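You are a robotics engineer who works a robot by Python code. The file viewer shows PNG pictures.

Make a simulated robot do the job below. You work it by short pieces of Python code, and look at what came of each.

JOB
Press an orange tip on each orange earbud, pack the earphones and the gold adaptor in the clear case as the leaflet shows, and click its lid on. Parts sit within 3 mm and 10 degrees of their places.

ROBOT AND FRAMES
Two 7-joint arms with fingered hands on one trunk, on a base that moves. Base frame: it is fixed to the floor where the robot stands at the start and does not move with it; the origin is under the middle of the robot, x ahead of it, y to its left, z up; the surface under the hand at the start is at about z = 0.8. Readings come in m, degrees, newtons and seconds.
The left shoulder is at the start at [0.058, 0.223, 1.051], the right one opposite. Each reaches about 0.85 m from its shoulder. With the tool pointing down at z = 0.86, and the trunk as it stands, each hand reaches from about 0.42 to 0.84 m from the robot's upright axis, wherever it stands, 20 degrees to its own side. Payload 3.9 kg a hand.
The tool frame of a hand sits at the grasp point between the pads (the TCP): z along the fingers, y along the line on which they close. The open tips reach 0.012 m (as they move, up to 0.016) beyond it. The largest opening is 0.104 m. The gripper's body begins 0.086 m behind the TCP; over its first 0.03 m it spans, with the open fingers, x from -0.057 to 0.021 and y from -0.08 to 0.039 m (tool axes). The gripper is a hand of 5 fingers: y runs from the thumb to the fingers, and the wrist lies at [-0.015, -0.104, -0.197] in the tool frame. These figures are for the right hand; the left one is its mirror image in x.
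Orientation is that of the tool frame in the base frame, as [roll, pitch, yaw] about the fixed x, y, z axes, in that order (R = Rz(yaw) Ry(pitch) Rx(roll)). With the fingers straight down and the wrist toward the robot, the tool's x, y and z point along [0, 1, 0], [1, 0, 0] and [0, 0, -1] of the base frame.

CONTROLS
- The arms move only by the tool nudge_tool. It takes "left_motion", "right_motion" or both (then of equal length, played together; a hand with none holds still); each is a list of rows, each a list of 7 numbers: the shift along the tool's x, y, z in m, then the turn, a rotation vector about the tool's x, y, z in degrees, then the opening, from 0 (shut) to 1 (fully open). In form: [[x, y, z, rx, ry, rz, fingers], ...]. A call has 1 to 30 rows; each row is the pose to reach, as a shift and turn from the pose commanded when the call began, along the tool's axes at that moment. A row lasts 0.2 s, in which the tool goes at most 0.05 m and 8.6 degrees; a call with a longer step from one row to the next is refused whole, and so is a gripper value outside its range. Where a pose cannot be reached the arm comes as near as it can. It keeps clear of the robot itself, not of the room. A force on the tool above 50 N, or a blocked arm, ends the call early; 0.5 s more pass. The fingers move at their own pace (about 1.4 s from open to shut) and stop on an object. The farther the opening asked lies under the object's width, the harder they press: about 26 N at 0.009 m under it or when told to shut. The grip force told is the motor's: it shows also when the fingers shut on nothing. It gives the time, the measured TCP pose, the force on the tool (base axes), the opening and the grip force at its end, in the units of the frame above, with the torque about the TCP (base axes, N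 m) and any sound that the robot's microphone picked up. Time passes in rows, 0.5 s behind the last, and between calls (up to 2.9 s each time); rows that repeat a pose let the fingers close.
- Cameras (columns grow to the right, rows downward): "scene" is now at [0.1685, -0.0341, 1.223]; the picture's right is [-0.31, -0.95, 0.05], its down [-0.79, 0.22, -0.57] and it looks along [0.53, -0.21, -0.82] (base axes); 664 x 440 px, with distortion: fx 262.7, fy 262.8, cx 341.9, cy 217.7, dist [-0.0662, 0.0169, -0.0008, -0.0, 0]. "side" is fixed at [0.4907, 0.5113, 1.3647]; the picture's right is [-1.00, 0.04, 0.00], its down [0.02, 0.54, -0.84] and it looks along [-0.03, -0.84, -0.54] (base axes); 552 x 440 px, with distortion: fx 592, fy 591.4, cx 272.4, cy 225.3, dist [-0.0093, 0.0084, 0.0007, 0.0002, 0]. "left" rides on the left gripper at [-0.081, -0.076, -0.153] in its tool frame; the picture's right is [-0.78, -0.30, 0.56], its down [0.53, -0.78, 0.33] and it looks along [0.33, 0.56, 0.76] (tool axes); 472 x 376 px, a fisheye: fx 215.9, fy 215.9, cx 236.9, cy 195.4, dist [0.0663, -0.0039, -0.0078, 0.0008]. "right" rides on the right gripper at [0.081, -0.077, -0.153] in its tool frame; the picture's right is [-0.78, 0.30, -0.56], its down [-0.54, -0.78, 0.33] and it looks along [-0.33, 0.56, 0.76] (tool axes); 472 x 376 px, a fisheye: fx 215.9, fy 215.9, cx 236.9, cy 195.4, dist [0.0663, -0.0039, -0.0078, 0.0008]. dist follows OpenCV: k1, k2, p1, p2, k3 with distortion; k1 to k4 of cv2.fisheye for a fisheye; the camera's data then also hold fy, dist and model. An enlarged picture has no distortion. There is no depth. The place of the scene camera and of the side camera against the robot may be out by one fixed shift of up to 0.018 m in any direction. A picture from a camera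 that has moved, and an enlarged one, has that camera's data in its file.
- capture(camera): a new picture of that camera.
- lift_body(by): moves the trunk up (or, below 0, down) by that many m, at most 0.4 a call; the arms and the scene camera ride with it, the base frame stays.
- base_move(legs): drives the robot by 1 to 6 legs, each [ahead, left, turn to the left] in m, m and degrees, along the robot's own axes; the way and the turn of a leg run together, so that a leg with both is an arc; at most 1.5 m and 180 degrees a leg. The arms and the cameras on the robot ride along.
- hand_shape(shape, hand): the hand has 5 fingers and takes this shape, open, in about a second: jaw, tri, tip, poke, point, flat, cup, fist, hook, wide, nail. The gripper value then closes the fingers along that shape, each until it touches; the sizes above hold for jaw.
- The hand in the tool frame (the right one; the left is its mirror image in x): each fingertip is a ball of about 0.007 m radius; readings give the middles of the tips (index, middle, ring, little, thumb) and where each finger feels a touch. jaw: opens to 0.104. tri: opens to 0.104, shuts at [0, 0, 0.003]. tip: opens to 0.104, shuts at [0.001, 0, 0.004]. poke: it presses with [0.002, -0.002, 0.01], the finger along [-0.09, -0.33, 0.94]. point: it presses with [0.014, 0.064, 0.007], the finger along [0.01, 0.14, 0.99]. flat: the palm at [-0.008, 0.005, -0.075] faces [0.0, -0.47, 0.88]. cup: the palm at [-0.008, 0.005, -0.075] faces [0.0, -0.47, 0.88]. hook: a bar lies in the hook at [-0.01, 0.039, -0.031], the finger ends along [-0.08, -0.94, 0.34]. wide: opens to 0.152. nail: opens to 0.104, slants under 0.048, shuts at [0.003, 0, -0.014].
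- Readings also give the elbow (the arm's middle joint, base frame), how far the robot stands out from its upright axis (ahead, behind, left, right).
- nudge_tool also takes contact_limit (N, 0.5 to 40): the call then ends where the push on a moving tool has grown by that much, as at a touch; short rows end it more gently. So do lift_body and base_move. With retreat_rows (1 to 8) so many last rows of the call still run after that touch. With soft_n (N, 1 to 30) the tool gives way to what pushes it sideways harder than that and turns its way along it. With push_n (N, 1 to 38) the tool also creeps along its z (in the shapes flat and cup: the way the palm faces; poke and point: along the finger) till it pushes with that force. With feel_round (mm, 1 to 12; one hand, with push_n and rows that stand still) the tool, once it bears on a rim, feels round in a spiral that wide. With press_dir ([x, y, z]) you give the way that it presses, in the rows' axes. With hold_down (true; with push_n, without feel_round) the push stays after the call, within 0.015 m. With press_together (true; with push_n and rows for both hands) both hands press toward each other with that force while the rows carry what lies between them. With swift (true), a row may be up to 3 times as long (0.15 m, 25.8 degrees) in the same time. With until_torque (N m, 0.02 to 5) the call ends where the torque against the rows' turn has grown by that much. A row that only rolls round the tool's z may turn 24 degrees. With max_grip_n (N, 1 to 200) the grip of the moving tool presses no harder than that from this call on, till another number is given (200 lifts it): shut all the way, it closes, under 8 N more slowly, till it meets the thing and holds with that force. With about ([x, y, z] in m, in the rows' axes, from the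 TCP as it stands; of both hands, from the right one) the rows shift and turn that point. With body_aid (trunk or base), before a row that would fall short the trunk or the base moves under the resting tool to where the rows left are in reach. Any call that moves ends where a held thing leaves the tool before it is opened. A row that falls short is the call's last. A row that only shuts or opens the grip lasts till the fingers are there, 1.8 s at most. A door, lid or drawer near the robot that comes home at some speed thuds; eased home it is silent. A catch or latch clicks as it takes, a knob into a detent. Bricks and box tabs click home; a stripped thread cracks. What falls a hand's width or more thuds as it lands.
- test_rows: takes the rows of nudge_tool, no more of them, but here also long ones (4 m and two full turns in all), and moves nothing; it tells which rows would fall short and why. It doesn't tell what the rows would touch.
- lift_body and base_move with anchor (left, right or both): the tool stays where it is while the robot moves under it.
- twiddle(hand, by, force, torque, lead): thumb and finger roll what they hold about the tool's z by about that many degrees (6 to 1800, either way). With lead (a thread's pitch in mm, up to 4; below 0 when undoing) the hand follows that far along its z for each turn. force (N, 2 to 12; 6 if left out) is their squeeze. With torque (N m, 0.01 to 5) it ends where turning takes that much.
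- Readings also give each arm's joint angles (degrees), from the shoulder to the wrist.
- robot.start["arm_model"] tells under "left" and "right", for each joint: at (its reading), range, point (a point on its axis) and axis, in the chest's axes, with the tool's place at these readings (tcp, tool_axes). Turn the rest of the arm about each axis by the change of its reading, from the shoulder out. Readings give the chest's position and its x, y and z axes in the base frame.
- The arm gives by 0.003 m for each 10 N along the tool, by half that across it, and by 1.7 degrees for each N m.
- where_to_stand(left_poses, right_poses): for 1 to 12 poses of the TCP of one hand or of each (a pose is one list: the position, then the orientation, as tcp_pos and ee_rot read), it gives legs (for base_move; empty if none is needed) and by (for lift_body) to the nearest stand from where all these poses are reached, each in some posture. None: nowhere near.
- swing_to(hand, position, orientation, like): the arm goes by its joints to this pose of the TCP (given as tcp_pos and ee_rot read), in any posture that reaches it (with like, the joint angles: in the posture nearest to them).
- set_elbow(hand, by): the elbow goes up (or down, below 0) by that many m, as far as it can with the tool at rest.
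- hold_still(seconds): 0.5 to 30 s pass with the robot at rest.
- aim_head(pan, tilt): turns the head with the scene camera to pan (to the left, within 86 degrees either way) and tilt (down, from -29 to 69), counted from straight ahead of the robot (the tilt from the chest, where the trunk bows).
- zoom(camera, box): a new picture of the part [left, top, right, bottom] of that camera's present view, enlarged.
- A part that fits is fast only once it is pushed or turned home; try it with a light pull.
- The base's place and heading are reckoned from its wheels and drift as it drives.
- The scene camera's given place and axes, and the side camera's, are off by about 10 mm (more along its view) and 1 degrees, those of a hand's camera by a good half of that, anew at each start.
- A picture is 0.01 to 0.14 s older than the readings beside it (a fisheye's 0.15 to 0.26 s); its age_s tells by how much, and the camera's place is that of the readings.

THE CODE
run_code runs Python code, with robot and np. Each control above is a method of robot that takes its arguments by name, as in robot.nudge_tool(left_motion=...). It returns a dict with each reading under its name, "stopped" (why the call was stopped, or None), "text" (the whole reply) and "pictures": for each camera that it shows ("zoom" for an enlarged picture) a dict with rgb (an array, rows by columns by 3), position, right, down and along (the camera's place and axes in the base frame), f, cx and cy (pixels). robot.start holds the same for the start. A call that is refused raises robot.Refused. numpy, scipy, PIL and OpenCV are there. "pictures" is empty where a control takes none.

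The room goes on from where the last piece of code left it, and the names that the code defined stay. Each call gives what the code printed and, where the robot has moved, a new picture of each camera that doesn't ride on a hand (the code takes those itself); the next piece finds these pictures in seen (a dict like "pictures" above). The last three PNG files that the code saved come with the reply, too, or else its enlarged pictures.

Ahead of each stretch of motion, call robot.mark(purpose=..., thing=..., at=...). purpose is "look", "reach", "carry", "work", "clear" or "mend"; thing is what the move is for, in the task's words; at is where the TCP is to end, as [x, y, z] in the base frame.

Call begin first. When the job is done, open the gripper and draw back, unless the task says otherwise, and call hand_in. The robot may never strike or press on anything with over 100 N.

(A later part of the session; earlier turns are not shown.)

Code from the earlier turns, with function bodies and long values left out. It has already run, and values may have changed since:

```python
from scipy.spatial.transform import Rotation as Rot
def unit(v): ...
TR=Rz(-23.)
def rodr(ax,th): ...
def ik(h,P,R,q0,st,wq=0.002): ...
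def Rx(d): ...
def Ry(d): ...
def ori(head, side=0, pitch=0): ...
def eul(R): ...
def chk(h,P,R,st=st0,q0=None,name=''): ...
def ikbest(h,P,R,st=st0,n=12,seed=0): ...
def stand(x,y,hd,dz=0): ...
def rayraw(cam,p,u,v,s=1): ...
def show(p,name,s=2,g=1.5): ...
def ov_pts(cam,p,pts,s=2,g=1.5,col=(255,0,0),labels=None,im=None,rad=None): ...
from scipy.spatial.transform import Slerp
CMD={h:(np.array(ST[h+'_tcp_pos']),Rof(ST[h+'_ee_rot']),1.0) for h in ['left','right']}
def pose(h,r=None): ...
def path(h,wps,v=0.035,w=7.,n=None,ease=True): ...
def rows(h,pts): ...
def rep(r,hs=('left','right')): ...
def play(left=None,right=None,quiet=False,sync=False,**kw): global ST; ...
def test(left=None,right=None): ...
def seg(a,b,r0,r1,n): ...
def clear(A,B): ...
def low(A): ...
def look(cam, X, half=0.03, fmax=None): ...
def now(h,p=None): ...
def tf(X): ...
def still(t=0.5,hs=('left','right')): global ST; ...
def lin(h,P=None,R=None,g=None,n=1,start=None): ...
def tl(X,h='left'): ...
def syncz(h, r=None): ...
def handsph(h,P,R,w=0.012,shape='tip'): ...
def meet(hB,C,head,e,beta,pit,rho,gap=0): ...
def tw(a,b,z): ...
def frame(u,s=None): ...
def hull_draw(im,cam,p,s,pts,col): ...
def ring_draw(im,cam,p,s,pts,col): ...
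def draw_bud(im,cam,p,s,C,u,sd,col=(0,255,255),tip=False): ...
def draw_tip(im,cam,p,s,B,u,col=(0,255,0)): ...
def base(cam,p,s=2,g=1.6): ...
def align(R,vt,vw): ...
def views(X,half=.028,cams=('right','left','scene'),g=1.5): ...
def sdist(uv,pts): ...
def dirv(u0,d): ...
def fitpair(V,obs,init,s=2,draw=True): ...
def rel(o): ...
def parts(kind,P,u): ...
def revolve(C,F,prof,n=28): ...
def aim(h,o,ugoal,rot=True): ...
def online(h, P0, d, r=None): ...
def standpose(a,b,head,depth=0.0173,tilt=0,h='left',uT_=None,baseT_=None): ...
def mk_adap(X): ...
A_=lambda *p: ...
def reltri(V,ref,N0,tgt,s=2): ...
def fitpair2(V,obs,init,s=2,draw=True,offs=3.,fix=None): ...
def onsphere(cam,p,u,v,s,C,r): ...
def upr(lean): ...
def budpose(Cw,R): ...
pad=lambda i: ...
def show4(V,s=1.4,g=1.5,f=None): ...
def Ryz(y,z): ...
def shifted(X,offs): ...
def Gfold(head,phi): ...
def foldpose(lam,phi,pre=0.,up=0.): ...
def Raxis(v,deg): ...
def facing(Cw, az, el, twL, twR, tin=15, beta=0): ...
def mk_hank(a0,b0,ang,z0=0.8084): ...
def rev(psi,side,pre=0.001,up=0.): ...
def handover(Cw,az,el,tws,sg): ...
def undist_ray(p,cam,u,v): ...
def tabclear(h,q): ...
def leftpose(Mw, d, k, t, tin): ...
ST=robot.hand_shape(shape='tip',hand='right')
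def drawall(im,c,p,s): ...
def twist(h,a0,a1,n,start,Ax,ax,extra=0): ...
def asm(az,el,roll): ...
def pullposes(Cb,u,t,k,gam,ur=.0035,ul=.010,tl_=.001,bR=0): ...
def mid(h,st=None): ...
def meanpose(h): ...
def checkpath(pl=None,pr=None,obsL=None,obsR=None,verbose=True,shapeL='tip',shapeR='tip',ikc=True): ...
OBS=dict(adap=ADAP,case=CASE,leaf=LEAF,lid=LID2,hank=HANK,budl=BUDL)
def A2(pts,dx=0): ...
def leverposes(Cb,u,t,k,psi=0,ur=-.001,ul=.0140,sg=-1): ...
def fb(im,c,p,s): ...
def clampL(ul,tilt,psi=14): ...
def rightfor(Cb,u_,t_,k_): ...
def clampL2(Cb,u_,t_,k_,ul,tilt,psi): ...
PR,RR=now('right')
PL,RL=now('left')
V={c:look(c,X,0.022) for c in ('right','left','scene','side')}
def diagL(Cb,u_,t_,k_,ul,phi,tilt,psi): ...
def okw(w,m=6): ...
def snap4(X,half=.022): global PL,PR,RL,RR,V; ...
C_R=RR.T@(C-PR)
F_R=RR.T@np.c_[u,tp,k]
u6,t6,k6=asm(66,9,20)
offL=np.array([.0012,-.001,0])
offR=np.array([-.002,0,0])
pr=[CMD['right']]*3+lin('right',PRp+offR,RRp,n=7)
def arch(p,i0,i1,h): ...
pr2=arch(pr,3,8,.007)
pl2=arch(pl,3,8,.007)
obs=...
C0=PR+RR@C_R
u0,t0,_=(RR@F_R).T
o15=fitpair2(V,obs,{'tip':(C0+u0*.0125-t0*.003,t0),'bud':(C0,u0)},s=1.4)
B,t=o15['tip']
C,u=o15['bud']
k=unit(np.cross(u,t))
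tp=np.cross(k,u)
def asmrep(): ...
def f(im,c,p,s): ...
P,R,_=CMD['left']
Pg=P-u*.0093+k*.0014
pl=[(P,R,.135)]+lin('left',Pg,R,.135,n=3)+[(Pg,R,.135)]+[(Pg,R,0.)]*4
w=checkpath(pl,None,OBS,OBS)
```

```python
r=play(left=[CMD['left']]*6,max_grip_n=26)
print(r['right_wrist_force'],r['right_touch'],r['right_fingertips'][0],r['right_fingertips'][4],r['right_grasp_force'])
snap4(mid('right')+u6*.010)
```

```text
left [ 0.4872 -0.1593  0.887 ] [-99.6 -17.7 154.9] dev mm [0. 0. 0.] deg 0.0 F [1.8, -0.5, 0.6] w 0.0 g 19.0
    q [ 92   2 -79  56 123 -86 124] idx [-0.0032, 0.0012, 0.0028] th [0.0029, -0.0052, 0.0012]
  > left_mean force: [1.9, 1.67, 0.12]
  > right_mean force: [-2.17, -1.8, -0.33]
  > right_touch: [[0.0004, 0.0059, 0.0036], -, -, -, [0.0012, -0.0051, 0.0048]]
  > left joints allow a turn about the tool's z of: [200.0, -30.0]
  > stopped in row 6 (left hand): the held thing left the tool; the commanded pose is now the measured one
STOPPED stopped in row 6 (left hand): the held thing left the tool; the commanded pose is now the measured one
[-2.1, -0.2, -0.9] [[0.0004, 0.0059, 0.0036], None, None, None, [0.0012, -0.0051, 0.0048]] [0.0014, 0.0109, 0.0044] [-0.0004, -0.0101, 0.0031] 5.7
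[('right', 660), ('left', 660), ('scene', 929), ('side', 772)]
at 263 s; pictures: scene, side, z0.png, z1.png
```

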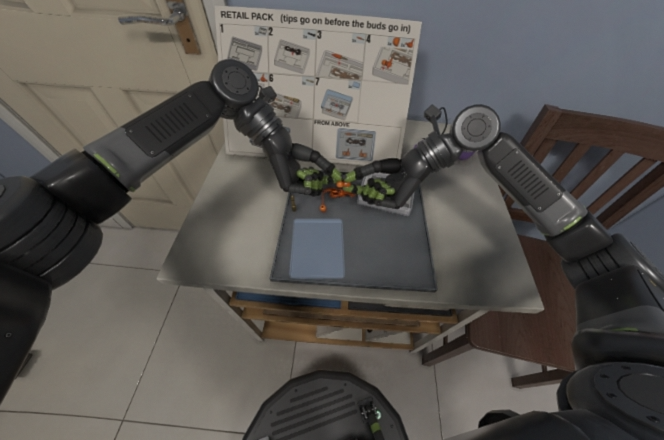

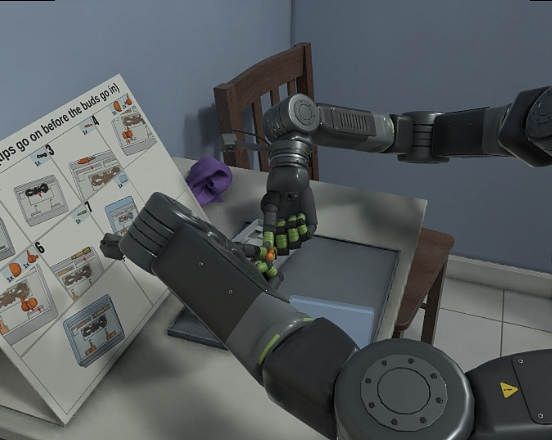

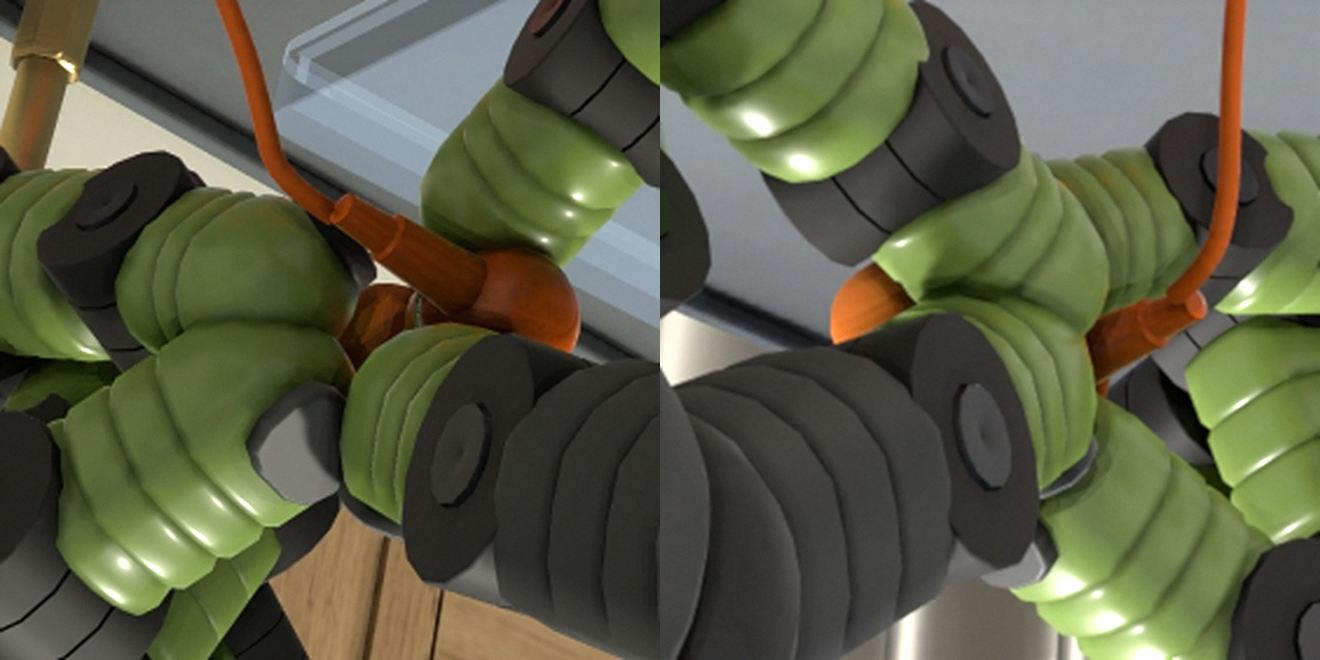

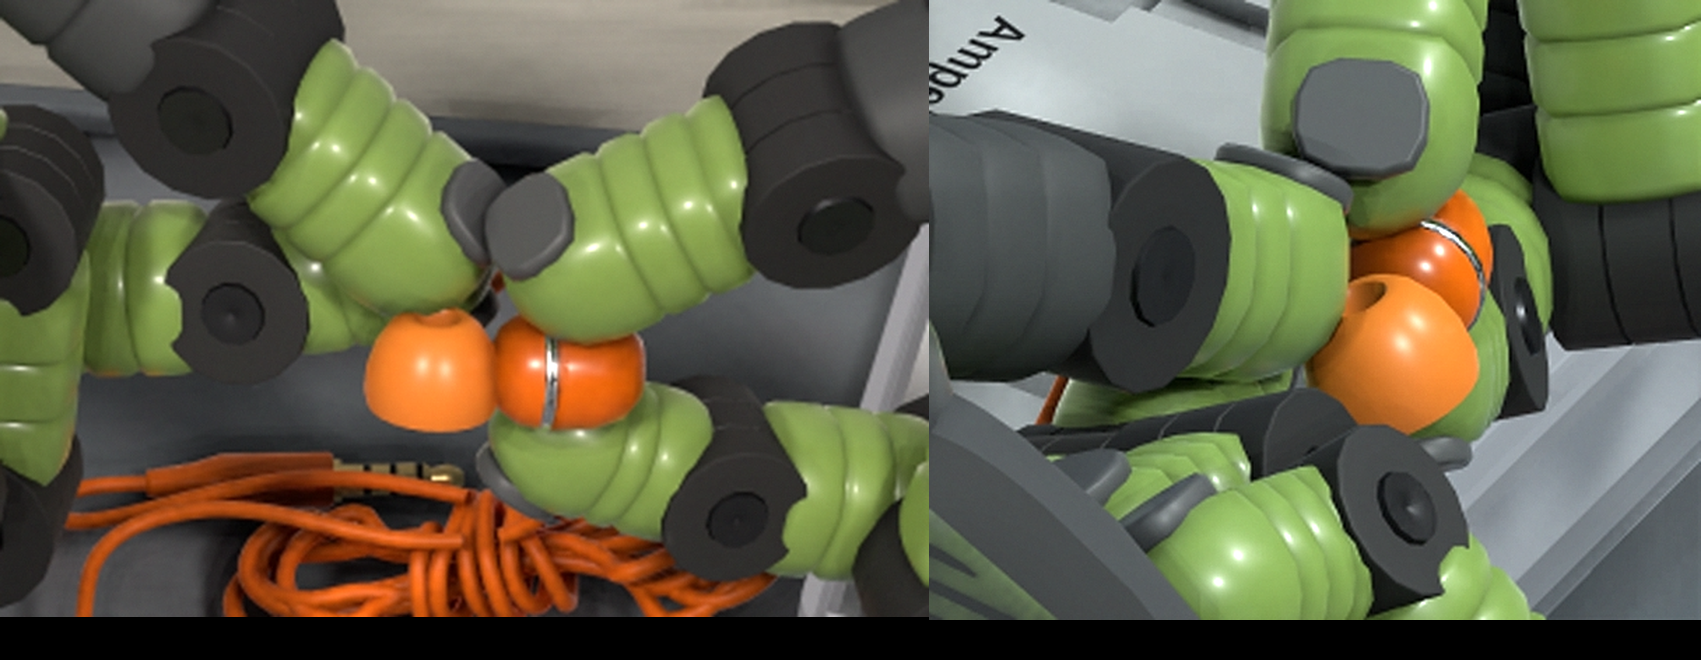

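```python
obs={('tip','scene'):{'sil':A2([(364,385),(370,350),(385,322),(405,310),(440,309),(470,315),(490,345),(495,390)]),'basering':A2([(368,405),(390,422),(430,431),(470,427),(490,415)]),'hole':A2([(432,315)])[0]},
('bud','scene'):{'body':A2([(495,365),(503,335),(520,317),(500,400),(520,422),(580,430),(620,420),(640,395),(645,360),(638,338)]),'ring':A2([(553,342),(551,370),(551,400),(551,425)])},
('tip','side'):{'sil':A2([(1380,275),(1415,279),(1450,303),(1472,340),(1478,370),(1345,295),(1325,340),(1310,375)],929),'basering':A2([(1470,395),(1445,420),(1410,432),(1360,425),(1330,405)],929),'hole':A2([(1365,293)],929)[0]},
('bud','side'):{'body':A2([(1355,250),(1465,192),(1485,220),(1492,260),(1485,300)],929),'ring':A2([(1425,225),(1455,240),(1475,270),(1482,300)],929)},
('bud','right'):{'body':A2([(510,250),(545,258),(570,285),(579,320),(575,348),(370,288),(400,284)]),'ring':A2([(415,300),(417,322)])},
('tip','left'):{'sil':A2([(872,264),(845,285),(832,315),(834,340)],660)}}
C0=mid('right')+RR[:,2]*.001;u0=RR[:,2];t0=-RR[:,1]
o16=fitpair2(V,obs,{'tip':(C0+u0*.0125-t0*.003,t0),'bud':(C0,u0)},s=1.4)
B,t=o16['tip'];C,u=o16['bud'];k=unit(np.cross(u,t));tp=np.cross(k,u);asmrep()
C_R=RR.T@(C-PR);F_R=RR.T@np.c_[u,tp,k]
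ps=look('scene',tw(-40,-20,.815),.07);pd=look('side',tw(-40,-20,.815),.07)
show(ps,'z0.png',1.6,1.5);show(pd,'z1.png',1.6,1.5)
```

```text
rms 3.17 offsets [[2.5, 0.9], [1.0, -0.0], [0.4, 0.0], [0.1, 0.0]] scale % [-1.3 -3.2]
kink 89.64170589875464 base in (u,t,k) [13.0518 -2.5579 -1.2471]
right u [ 0.019  -0.0792  0.9967] t [ 0.1889 -0.9791 -0.0752] balls in asm [array([  0.5, -10.6,   3.1]), array([ 0.9,  9.7, -2.7])]
left u [ 0.212   0.1911 -0.9584] t [-0.0224 -0.9782 -0.2065] balls in asm [array([13.8,  4.9, 12.6]), array([15.4, 11.4,  6.5])]
az/el/roll 99.97400264162637 2.262014839859603 19.075858378035132 [ 11.1 -25.5  70.5]
at 263 s; pictures: z0.png, z1.png
```

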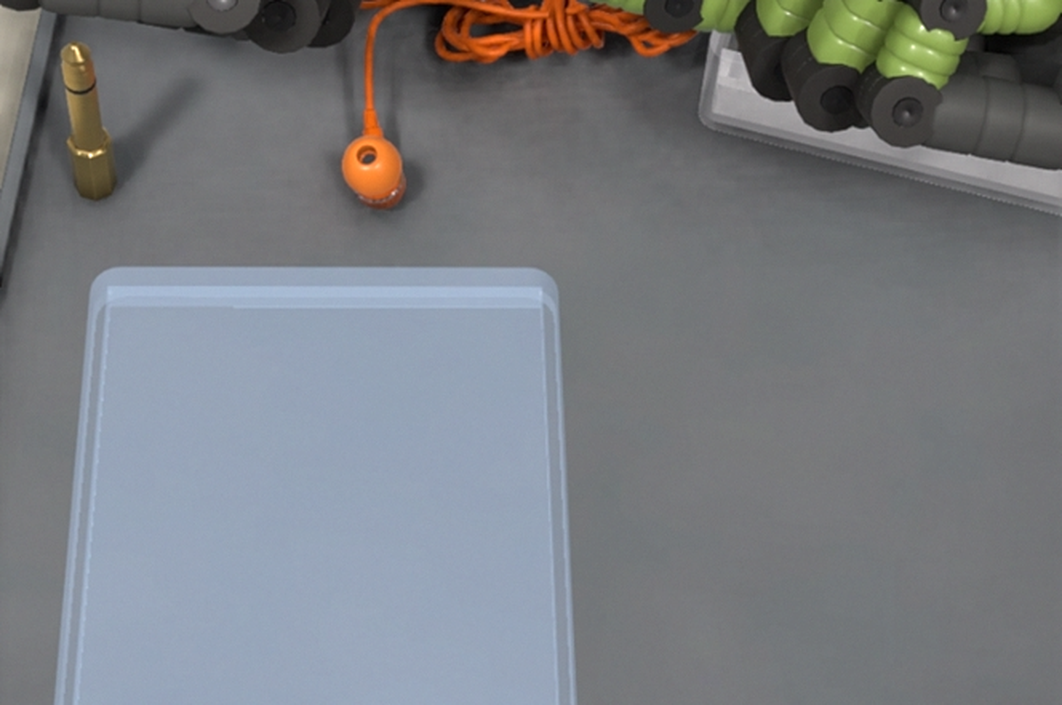

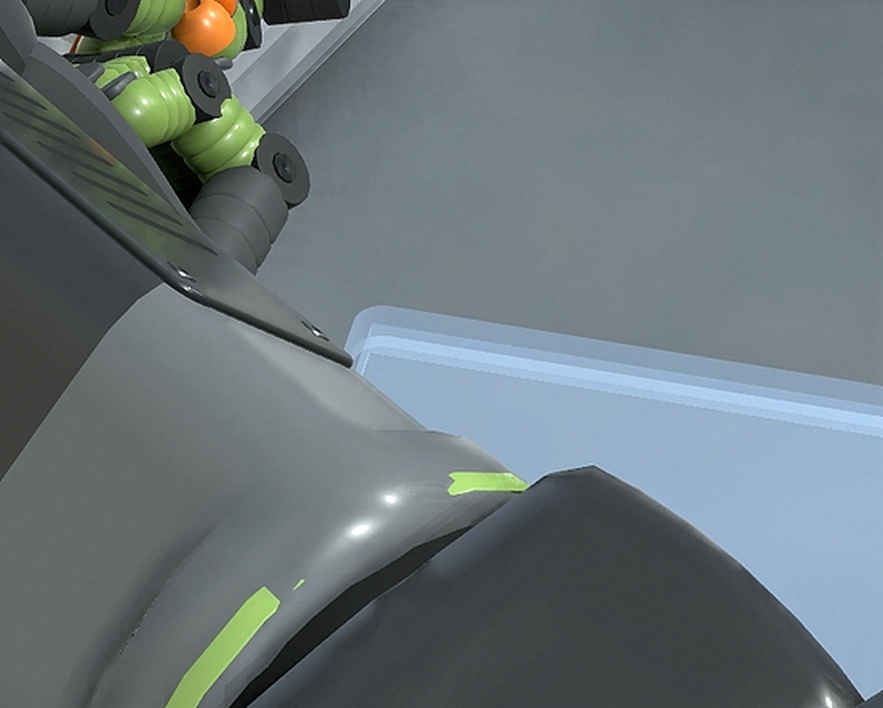

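```python
u7,t7,k7=asm(95,2,14);Cb7=tw(8,-22,.885)
PRp,RRp=rightfor(Cb7,u7,t7,k7)
kk=Raxis(u7,-5)@k7;tt_=np.cross(kk,u7)
print('right pinch vs kk',np.degrees(np.arccos(RRp[:,1]@kk)))
PLp,RLp,_,_=pullposes(Cb7,u7,tt_,kk,68,ul=.0130,tl_=0.)
P,R,_=CMD['left'];CMD_=CMD['left']
pl=[(P-R[:,2]*.004+R[:,0]*-.002,R,.04)];CMD['left']=pl[-1]
Rm=Slerp([0,1],Rot.from_matrix([R,RLp]))
pl+=path('left',[(P-R[:,2]*.014+np.array([0,0,.006]),Rm(.12).as_matrix(),.13),(PLp+offL-RLp[:,2]*.018+u7*.006,Rm(.85).as_matrix(),.15),(PLp+offL-RLp[:,2]*.008,RLp,.15)],n=16);CMD['left']=CMD_
pr=[CMD['right']]*3+lin('right',PRp+offR,RRp,n=8)
w=checkpath(pl,pr,OBS,OBS)
print(max(np.degrees(Rot.from_matrix(a[1]@b[1].T).magnitude()) for a,b in zip(pl[:-1],pl[1:])))
```

```text
right pinch vs kk 84.05026281455241
17 rows {'l-adap': (14.6, 0), 'l-case': (59.1, 0), 'l-leaf': (50.8, 0), 'l-lid': (55.0, 0), 'l-hank': (35.7, 0), 'l-budl': (33.0, 0), 'l-low': (46.2, 0), 'l-ikerr': (-0.0, 16), 'l-margin': (24.8, 4), 'l-tab': (147.0, 0), 'r-adap': (89.7, 10), 'r-case': (11.4, 0), 'r-leaf': (56.9, 0), 'r-lid': (45.5, 10), 'r-hank': (41.9, 0), 'r-budl': (50.6, 10), 'r-low': (35.0, 0), 'r-ikerr': (-0.0, 16), 'r-margin': (28.6, 10), 'r-tab': (95.0, 0), 'hands': (3.3, 16)} {'left': [104, 8, -88, 92, 73, -66, 79], 'right': [79, 74, -75, 115, 119, -49, 134]}
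7.1249838824756555
at 263 s; pictures: none, as the robot has not moved
```

```python
robot.mark(purpose='mend',thing='orange tip on the right earbud',at=PLp.tolist())
r=play(left=pl+[pl[-1]]*2,right=pr+[pr[-1]]*2)
snap4(mid('right')+u7*.009)
```

```text
left [ 0.4793 -0.1532  0.8974] [-170.4   19.4   75.8] dev mm [-1.1  0.   1.7] deg 0.4 F [-0.1, 0.4, 0.4] w 0.0164 g 0.2
    q [106   8 -90  92  75 -66  80] idx [-0.0017, 0.0141, 0.0039] th [0.0001, -0.0159, 0.0034]
right [ 0.4673 -0.1705  0.8867] [-92.7   3.3 -16.7] dev mm [-0.5  0.5  1.5] deg 0.3 F [-0.1, 0.7, -0.8] w 0.0049 g 6.2
    q [ 40  61 -24 116 102 -69 144] idx [0.0014, 0.0109, 0.0044] th [0.0012, -0.011, 0.0038]
  > left_mean force: [-0.02, 0.14, 0.07]
  > right_mean force: [0.37, 0.36, -0.72]
  > right_touch: [[0.0011, 0.0061, 0.0037], -, -, -, [0.001, -0.0048, 0.0022]]
  > left joints allow a turn about the tool's z of: [130.0, -90.0]
  > right joints allow a turn about the tool's z of: [80.0, -360.0]
[('right', 660), ('left', 660), ('scene', 929), ('side', 772)]
at 267 s; pictures: scene, side, z0.png, z1.png
```

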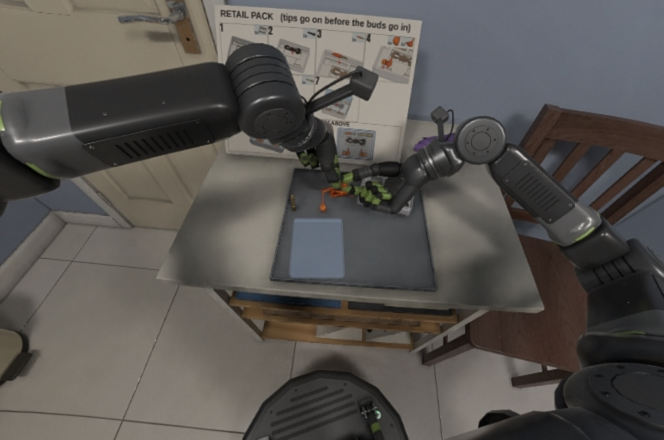

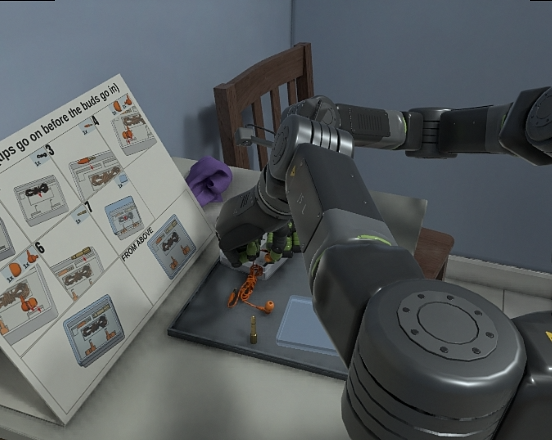

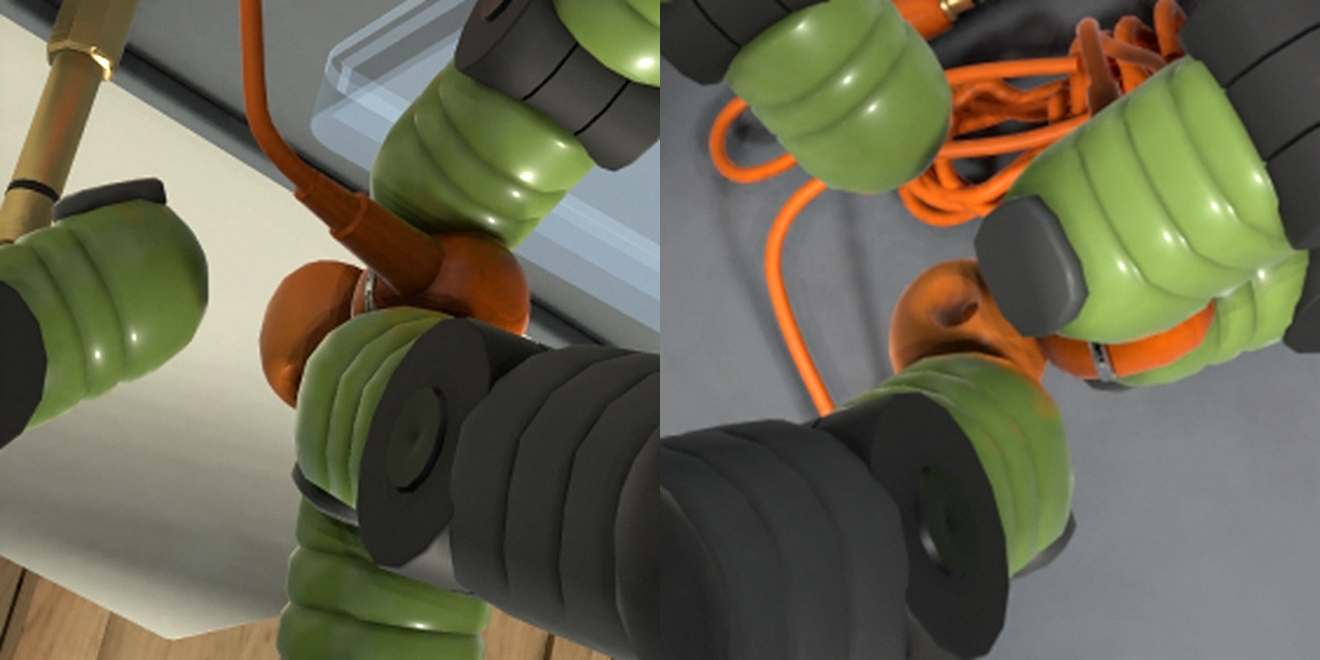

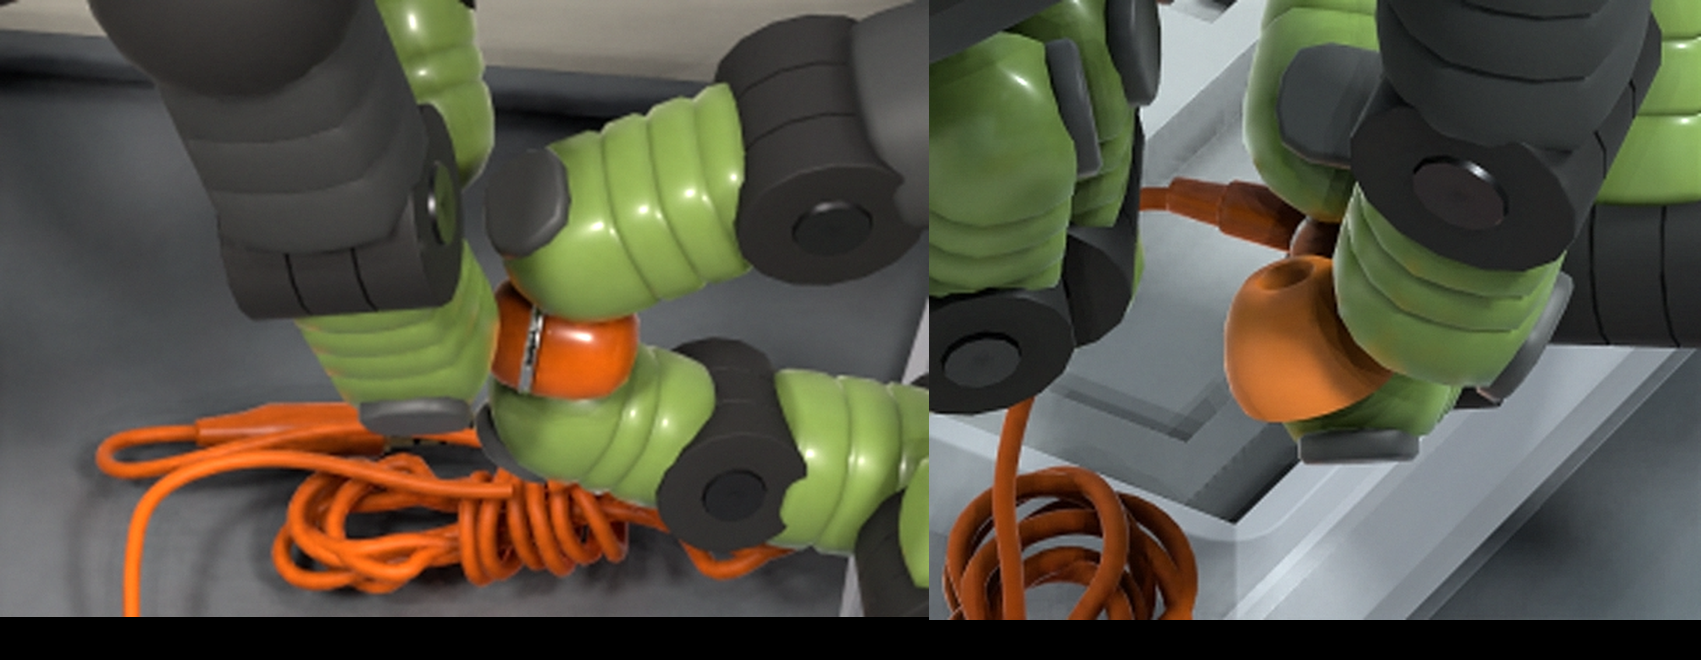

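```python
obs={('tip','right'):{'sil':A2([(325,260),(295,270),(270,298),(260,340),(267,378),(285,402),(350,264)])},
('bud','right'):{'body':A2([(465,231),(495,240),(520,268),(530,305),(526,330),(355,290)]),'ring':A2([(372,275),(368,292),(368,310)])},
('tip','left'):{'sil':A2([(965,259),(930,267),(903,292),(891,328),(896,368),(1040,345),(1045,368)],660),'hole':A2([(954,310)],660)[0]},
('bud','left'):{'body':A2([(1060,365),(1090,379),(1130,376),(1180,358),(1205,335),(1215,305)],660),'ring':A2([(1098,348),(1103,362),(1108,376)],660)},
('bud','scene'):{'body':A2([(510,283),(497,305),(492,345),(497,375),(520,392),(580,399),(610,392),(632,365),(638,330)]),'ring':A2([(538,315),(533,345),(528,370),(526,390)])},
('tip','side'):{'sil':A2([(1300,255),(1268,262),(1240,290),(1225,335),(1227,380),(1325,259)],929),'basering':A2([(1245,410),(1280,422),(1320,418),(1360,400),(1385,380)],929),'hole':A2([(1287,274)],929)[0]}}
C0=PR+RR@C_R;u0,t0,_=(RR@F_R).T
o17=fitpair2(V,obs,{'tip':(C0+u0*.0125-t0*.003,t0),'bud':(C0,u0)},s=1.4)
B,t=o17['tip'];C,u=o17['bud'];k=unit(np.cross(u,t));tp=np.cross(k,u);asmrep()
C_R=RR.T@(C-PR);F_R=RR.T@np.c_[u,tp,k]
def f(im,c,p,s):
    draw_tip(im,c,p,s,B,t);draw_bud(im,c,p,s,C,u,k);fb(im,c,p,s)
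show4(V,f=f)
```

```text
rms 0.91 offsets [[1.4, 0.7], [0.2, 0.8], [-1.1, 0.3], [-0.2, 0.7]] scale % [-1.1 -3.9]
kink 91.31147955265826 base in (u,t,k) [12.6048 -3.435   0.5851]
right u [ 0.1299 -0.1119  0.9852] t [ 0.1743 -0.9722 -0.1567] balls in asm [array([  0.5, -10.6,   3.3]), array([ 2.4, 10.8, -1. ])]
left u [ 0.909   0.1069 -0.4029] t [-0.4326  0.0796 -0.8981] balls in asm [array([15.6,  6.9, 17.7]), array([ 14.2,   4.1, -12.2])]
az/el/roll 88.86031590066946 3.340940718895295 14.01434104006308 [  6.3 -22.1  72.9]
[('right', 660), ('left', 660), ('scene', 929), ('side', 772)]
at 267 s; pictures: z0.png, z1.png
```

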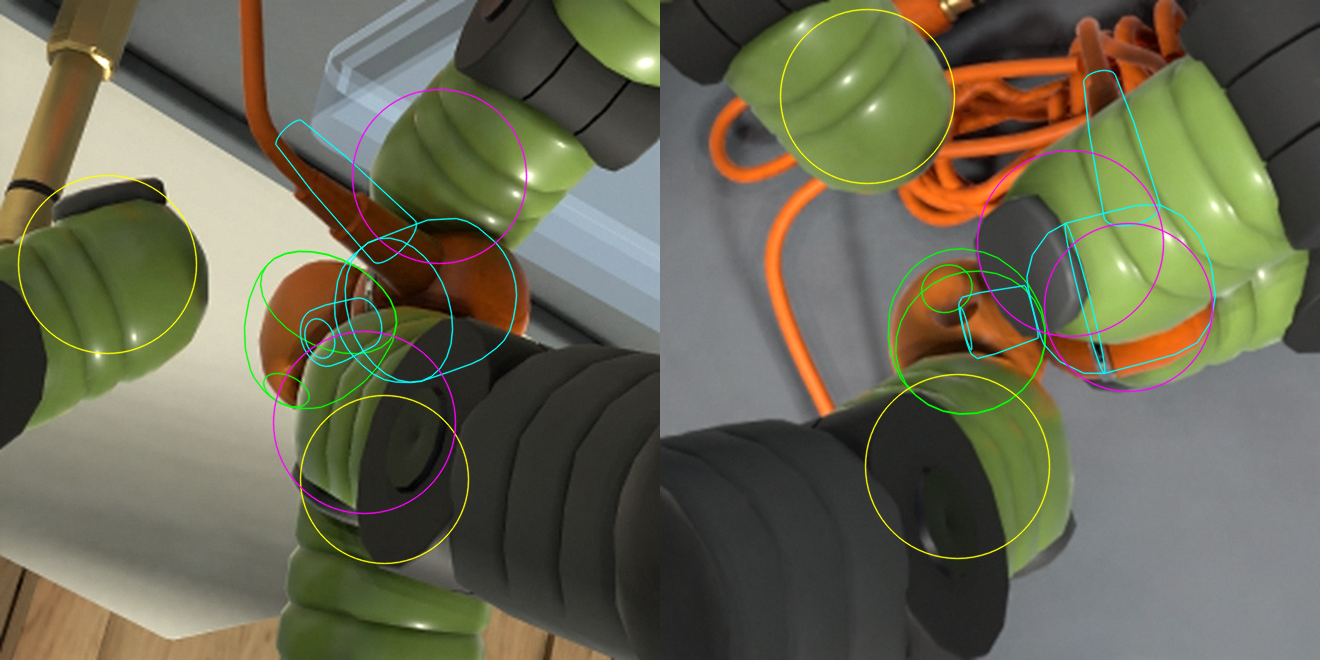

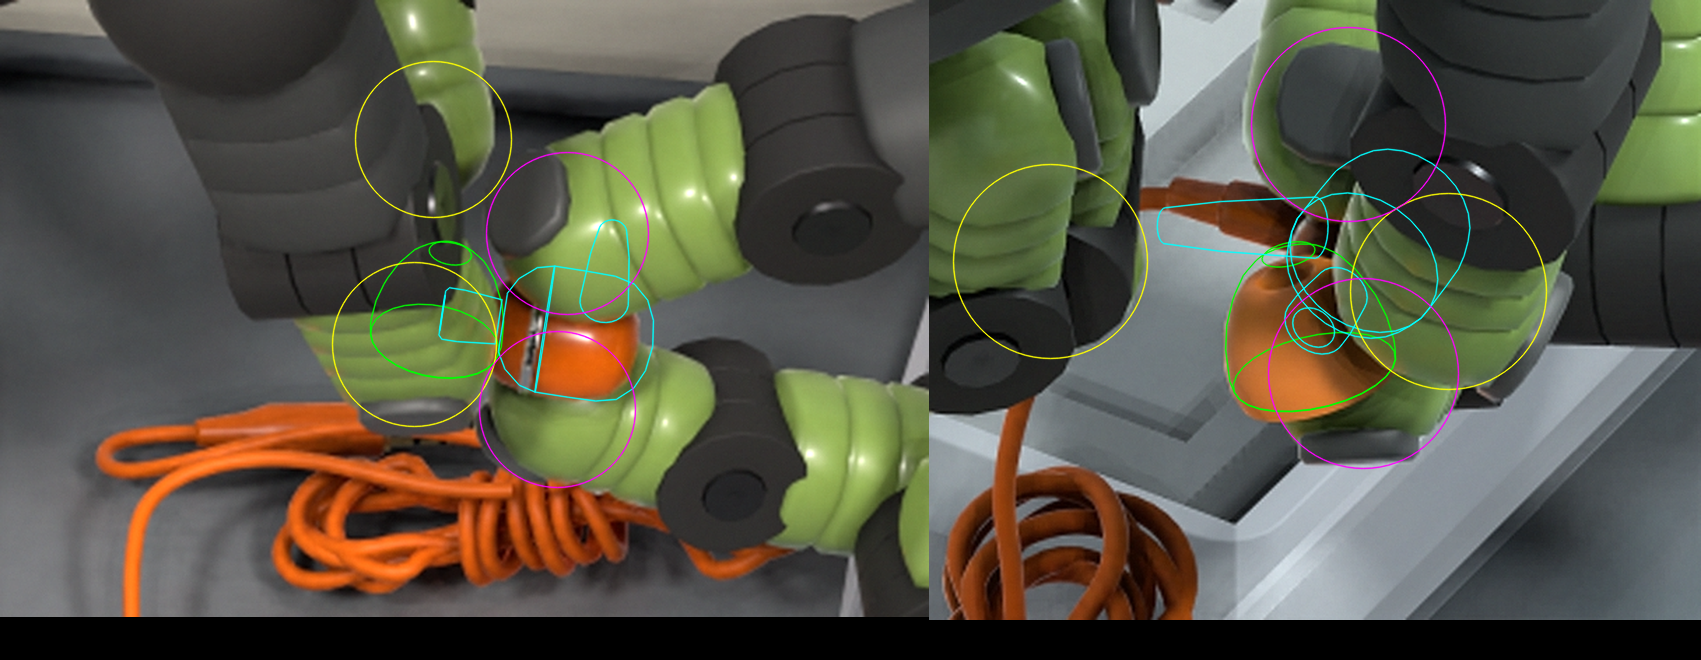

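```python
P,R,_=CMD['left'];mL=mid('left')
D=align(np.eye(3),RL[:,1],k);tgt=C+u*.0121-tp*.0013+k*.0007
Pg=tgt+D@(P-mL);Rg=D@R
pl=lin('left',Pg,Rg,.125,n=3);pl+=[pl[-1]]+[(Pg,Rg,0.)]*5
w=checkpath(pl,None,OBS,OBS)
if okw(w):
    r=play(left=pl,max_grip_n=10)
    print(r['right_wrist_force'],r['right_touch'],r['right_fingertips'][0],r['right_fingertips'][4],r['right_grasp_force'])
    snap4(mid('right')+u*.008);asmrep()
```

```text
9 rows {'l-adap': (54.2, 2), 'l-case': (60.8, 2), 'l-leaf': (124.2, 2), 'l-lid': (67.3, 2), 'l-hank': (54.4, 2), 'l-budl': (53.0, 4), 'l-low': (67.1, 2), 'l-ikerr': (-0.0, 8), 'l-margin': (29.4, 2), 'l-tab': (210.0, 2), 'hands': (2.8, 4)} {'left': [103, 6, -86, 86, 82, -67, 68], 'right': [40, 61, -24, 116, 102, -69, 144]}
left [ 0.4782 -0.1523  0.8887] [-164.9   20.4   72. ] dev mm [ 1.6  1.8 -0.6] deg 0.2 F [1.2, 1.0, 1.9] w 0.0128 g 9.4
    q [104   7 -88  87  82 -66  68] idx [-0.0022, 0.0083, 0.0032] th [0.0008, -0.0109, 0.0022]
  > left_mean force: [0.09, 0.85, 2.52]
  > left_touch: [[-0.0014, 0.0046, 0.0043], -, -, -, [0.0013, -0.0059, 0.004]]
  > right_mean force: [-0.44, -1.19, -2.67]
  > right_touch: [[0.0011, 0.0057, 0.0053], -, -, -, [-0.0007, -0.005, 0.0027]]
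  > left joints allow a turn about the tool's z of: [110.0, -80.0]
[-0.9, -0.9, -3.2] [[0.0011, 0.0057, 0.0053], None, None, None, [-0.0007, -0.005, 0.0027]] [0.0014, 0.0109, 0.0044] [-0.0005, -0.0109, 0.0034] 6.2
[('right', 660), ('left', 660), ('scene', 929), ('side', 772)]
kink 91.31147955265826 base in (u,t,k) [12.6048 -3.435   0.5851]
right u [ 0.1296 -0.1135  0.9851] t [ 0.1741 -0.972  -0.1581] balls in asm [array([  0.3, -11.1,   3.4]), array([ 1.5, 10. , -2.5])]
left u [ 0.9102 -0.0012 -0.4141] t [-0.4348  0.0014 -0.9005] balls in asm [array([13. ,  0.5,  9.9]), array([16.2,  0.2, -9.2])]
az/el/roll 88.86031590066946 3.340940718895295 14.01434104006308 [  6.3 -22.1  72.9]
at 269 s; pictures: scene, side, z0.png, z1.png
```

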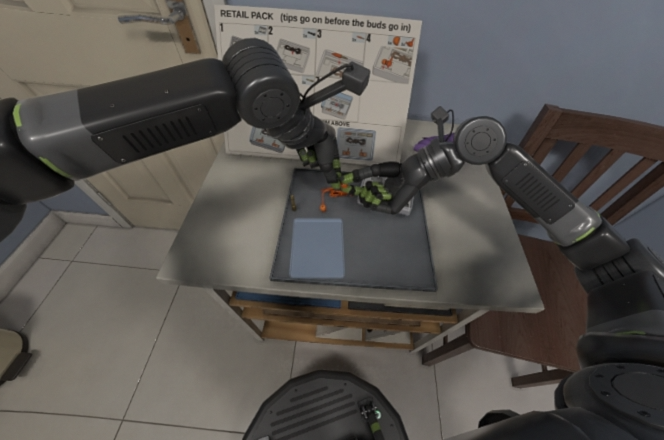

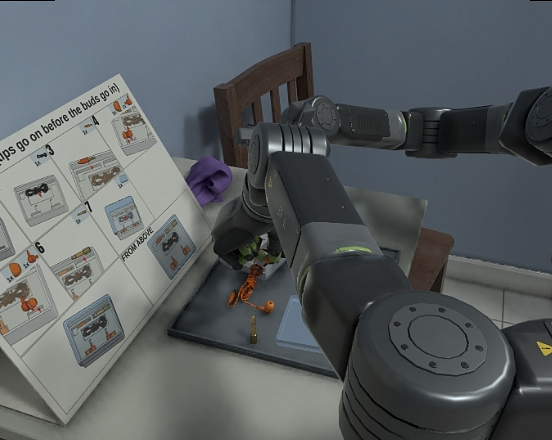

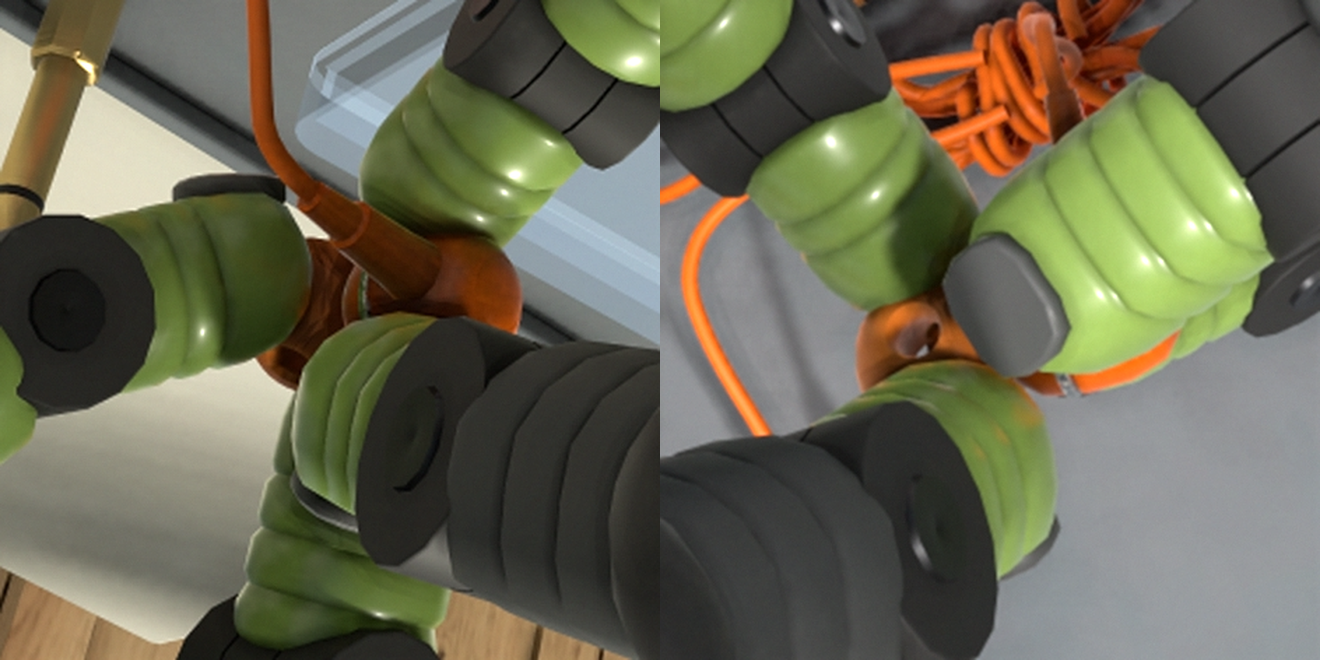

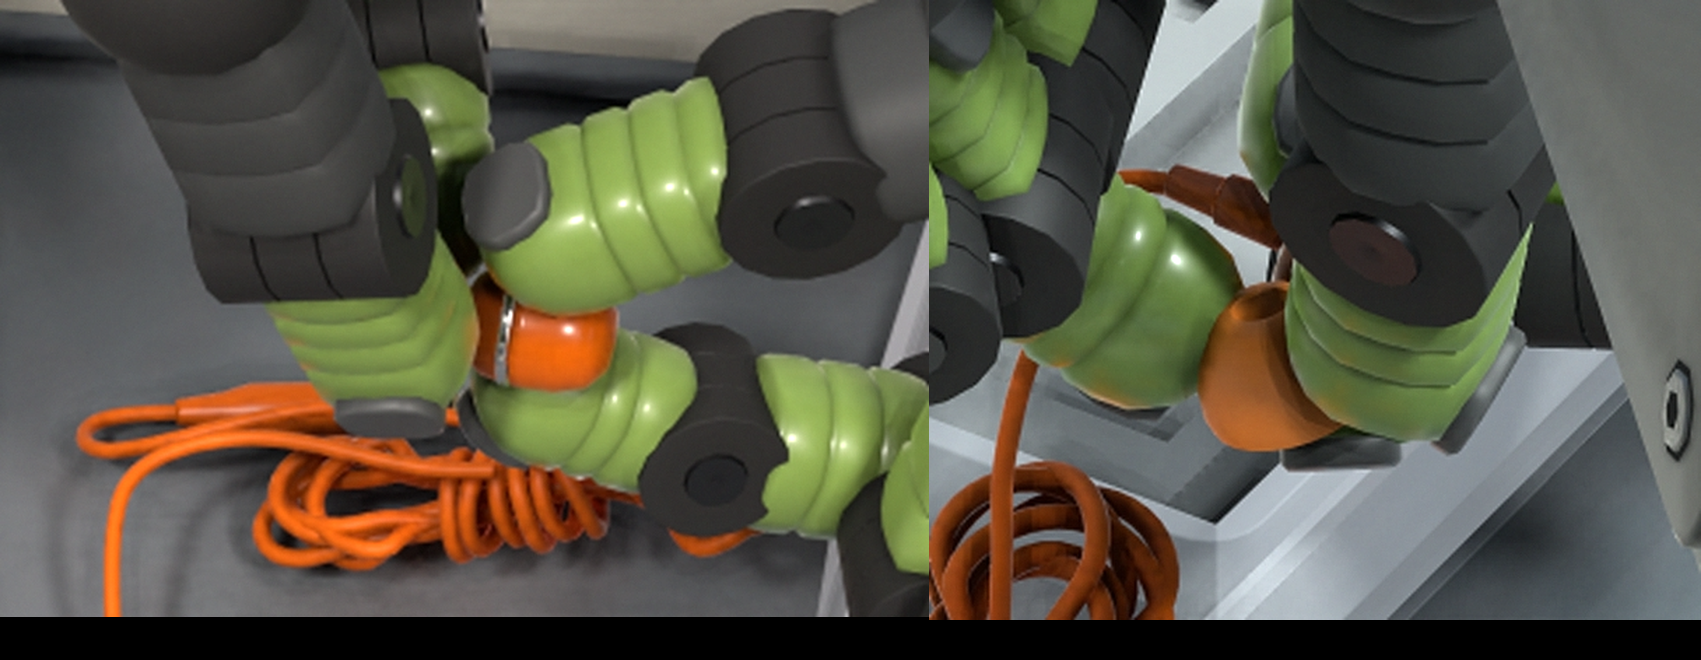

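```python
P,R,_=CMD['left'];Pg=P-tp*.0032-u*.0016
pl=[(P,R,.125)]*2+lin('left',Pg,R,.125,n=2);pl+=[pl[-1]]+[(Pg,R,0.)]*5
r=play(left=pl,max_grip_n=10)
print(r['right_wrist_force'],r['right_touch'],r['right_fingertips'][0],r['right_fingertips'][4],r['right_grasp_force'])
snap4(mid('right')+u*.008);asmrep()
```

```text
left [ 0.4746 -0.1529  0.8869] [-164.9   20.5   71.9] dev mm [-0.8  2.2  0.8] deg 0.1 F [-0.5, -1.4, 3.0] w 0.0096 g 9.8
    q [104   7 -88  88  82 -65  69] idx [-0.0008, 0.0102, 0.0028] th [0.0005, -0.0101, 0.0021]
  > left_mean force: [-0.38, -0.73, 2.91]
  > left_touch: [[0.0009, 0.0066, 0.0032], -, -, -, [0.0011, -0.0048, 0.0031]]
  > right_mean force: [0.38, 0.78, -3.1]
  > right_touch: [[0.0007, 0.0059, 0.006], -, -, -, [0.0012, -0.0046, 0.0031]]
  > left joints allow a turn about the tool's z of: [110.0, -80.0]
[-0.1, 1.7, -1.9] [[0.0007, 0.0059, 0.006], None, None, None, [0.0012, -0.0046, 0.0031]] [0.0014, 0.0109, 0.0044] [-0.0005, -0.0109, 0.0034] 6.0
[('right', 660), ('left', 660), ('scene', 929), ('side', 772)]
kink 91.31147955265826 base in (u,t,k) [12.6048 -3.435   0.5851]
right u [ 0.1305 -0.1158  0.9847] t [ 0.1741 -0.9716 -0.1605] balls in asm [array([  1.4, -11.2,   3.5]), array([ 2.7,  9.9, -2.5])]
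left u [ 0.9093 -0.0029 -0.4161] t [-0.4368  0.0012 -0.8995] balls in asm [array([12.5, -1.7, 10.1]), array([ 14.1,  -1.6, -10.2])]
az/el/roll 88.86031590066946 3.340940718895295 14.01434104006308 [  6.3 -22.1  72.9]
at 272 s; pictures: scene, side, z0.png, z1.png
```

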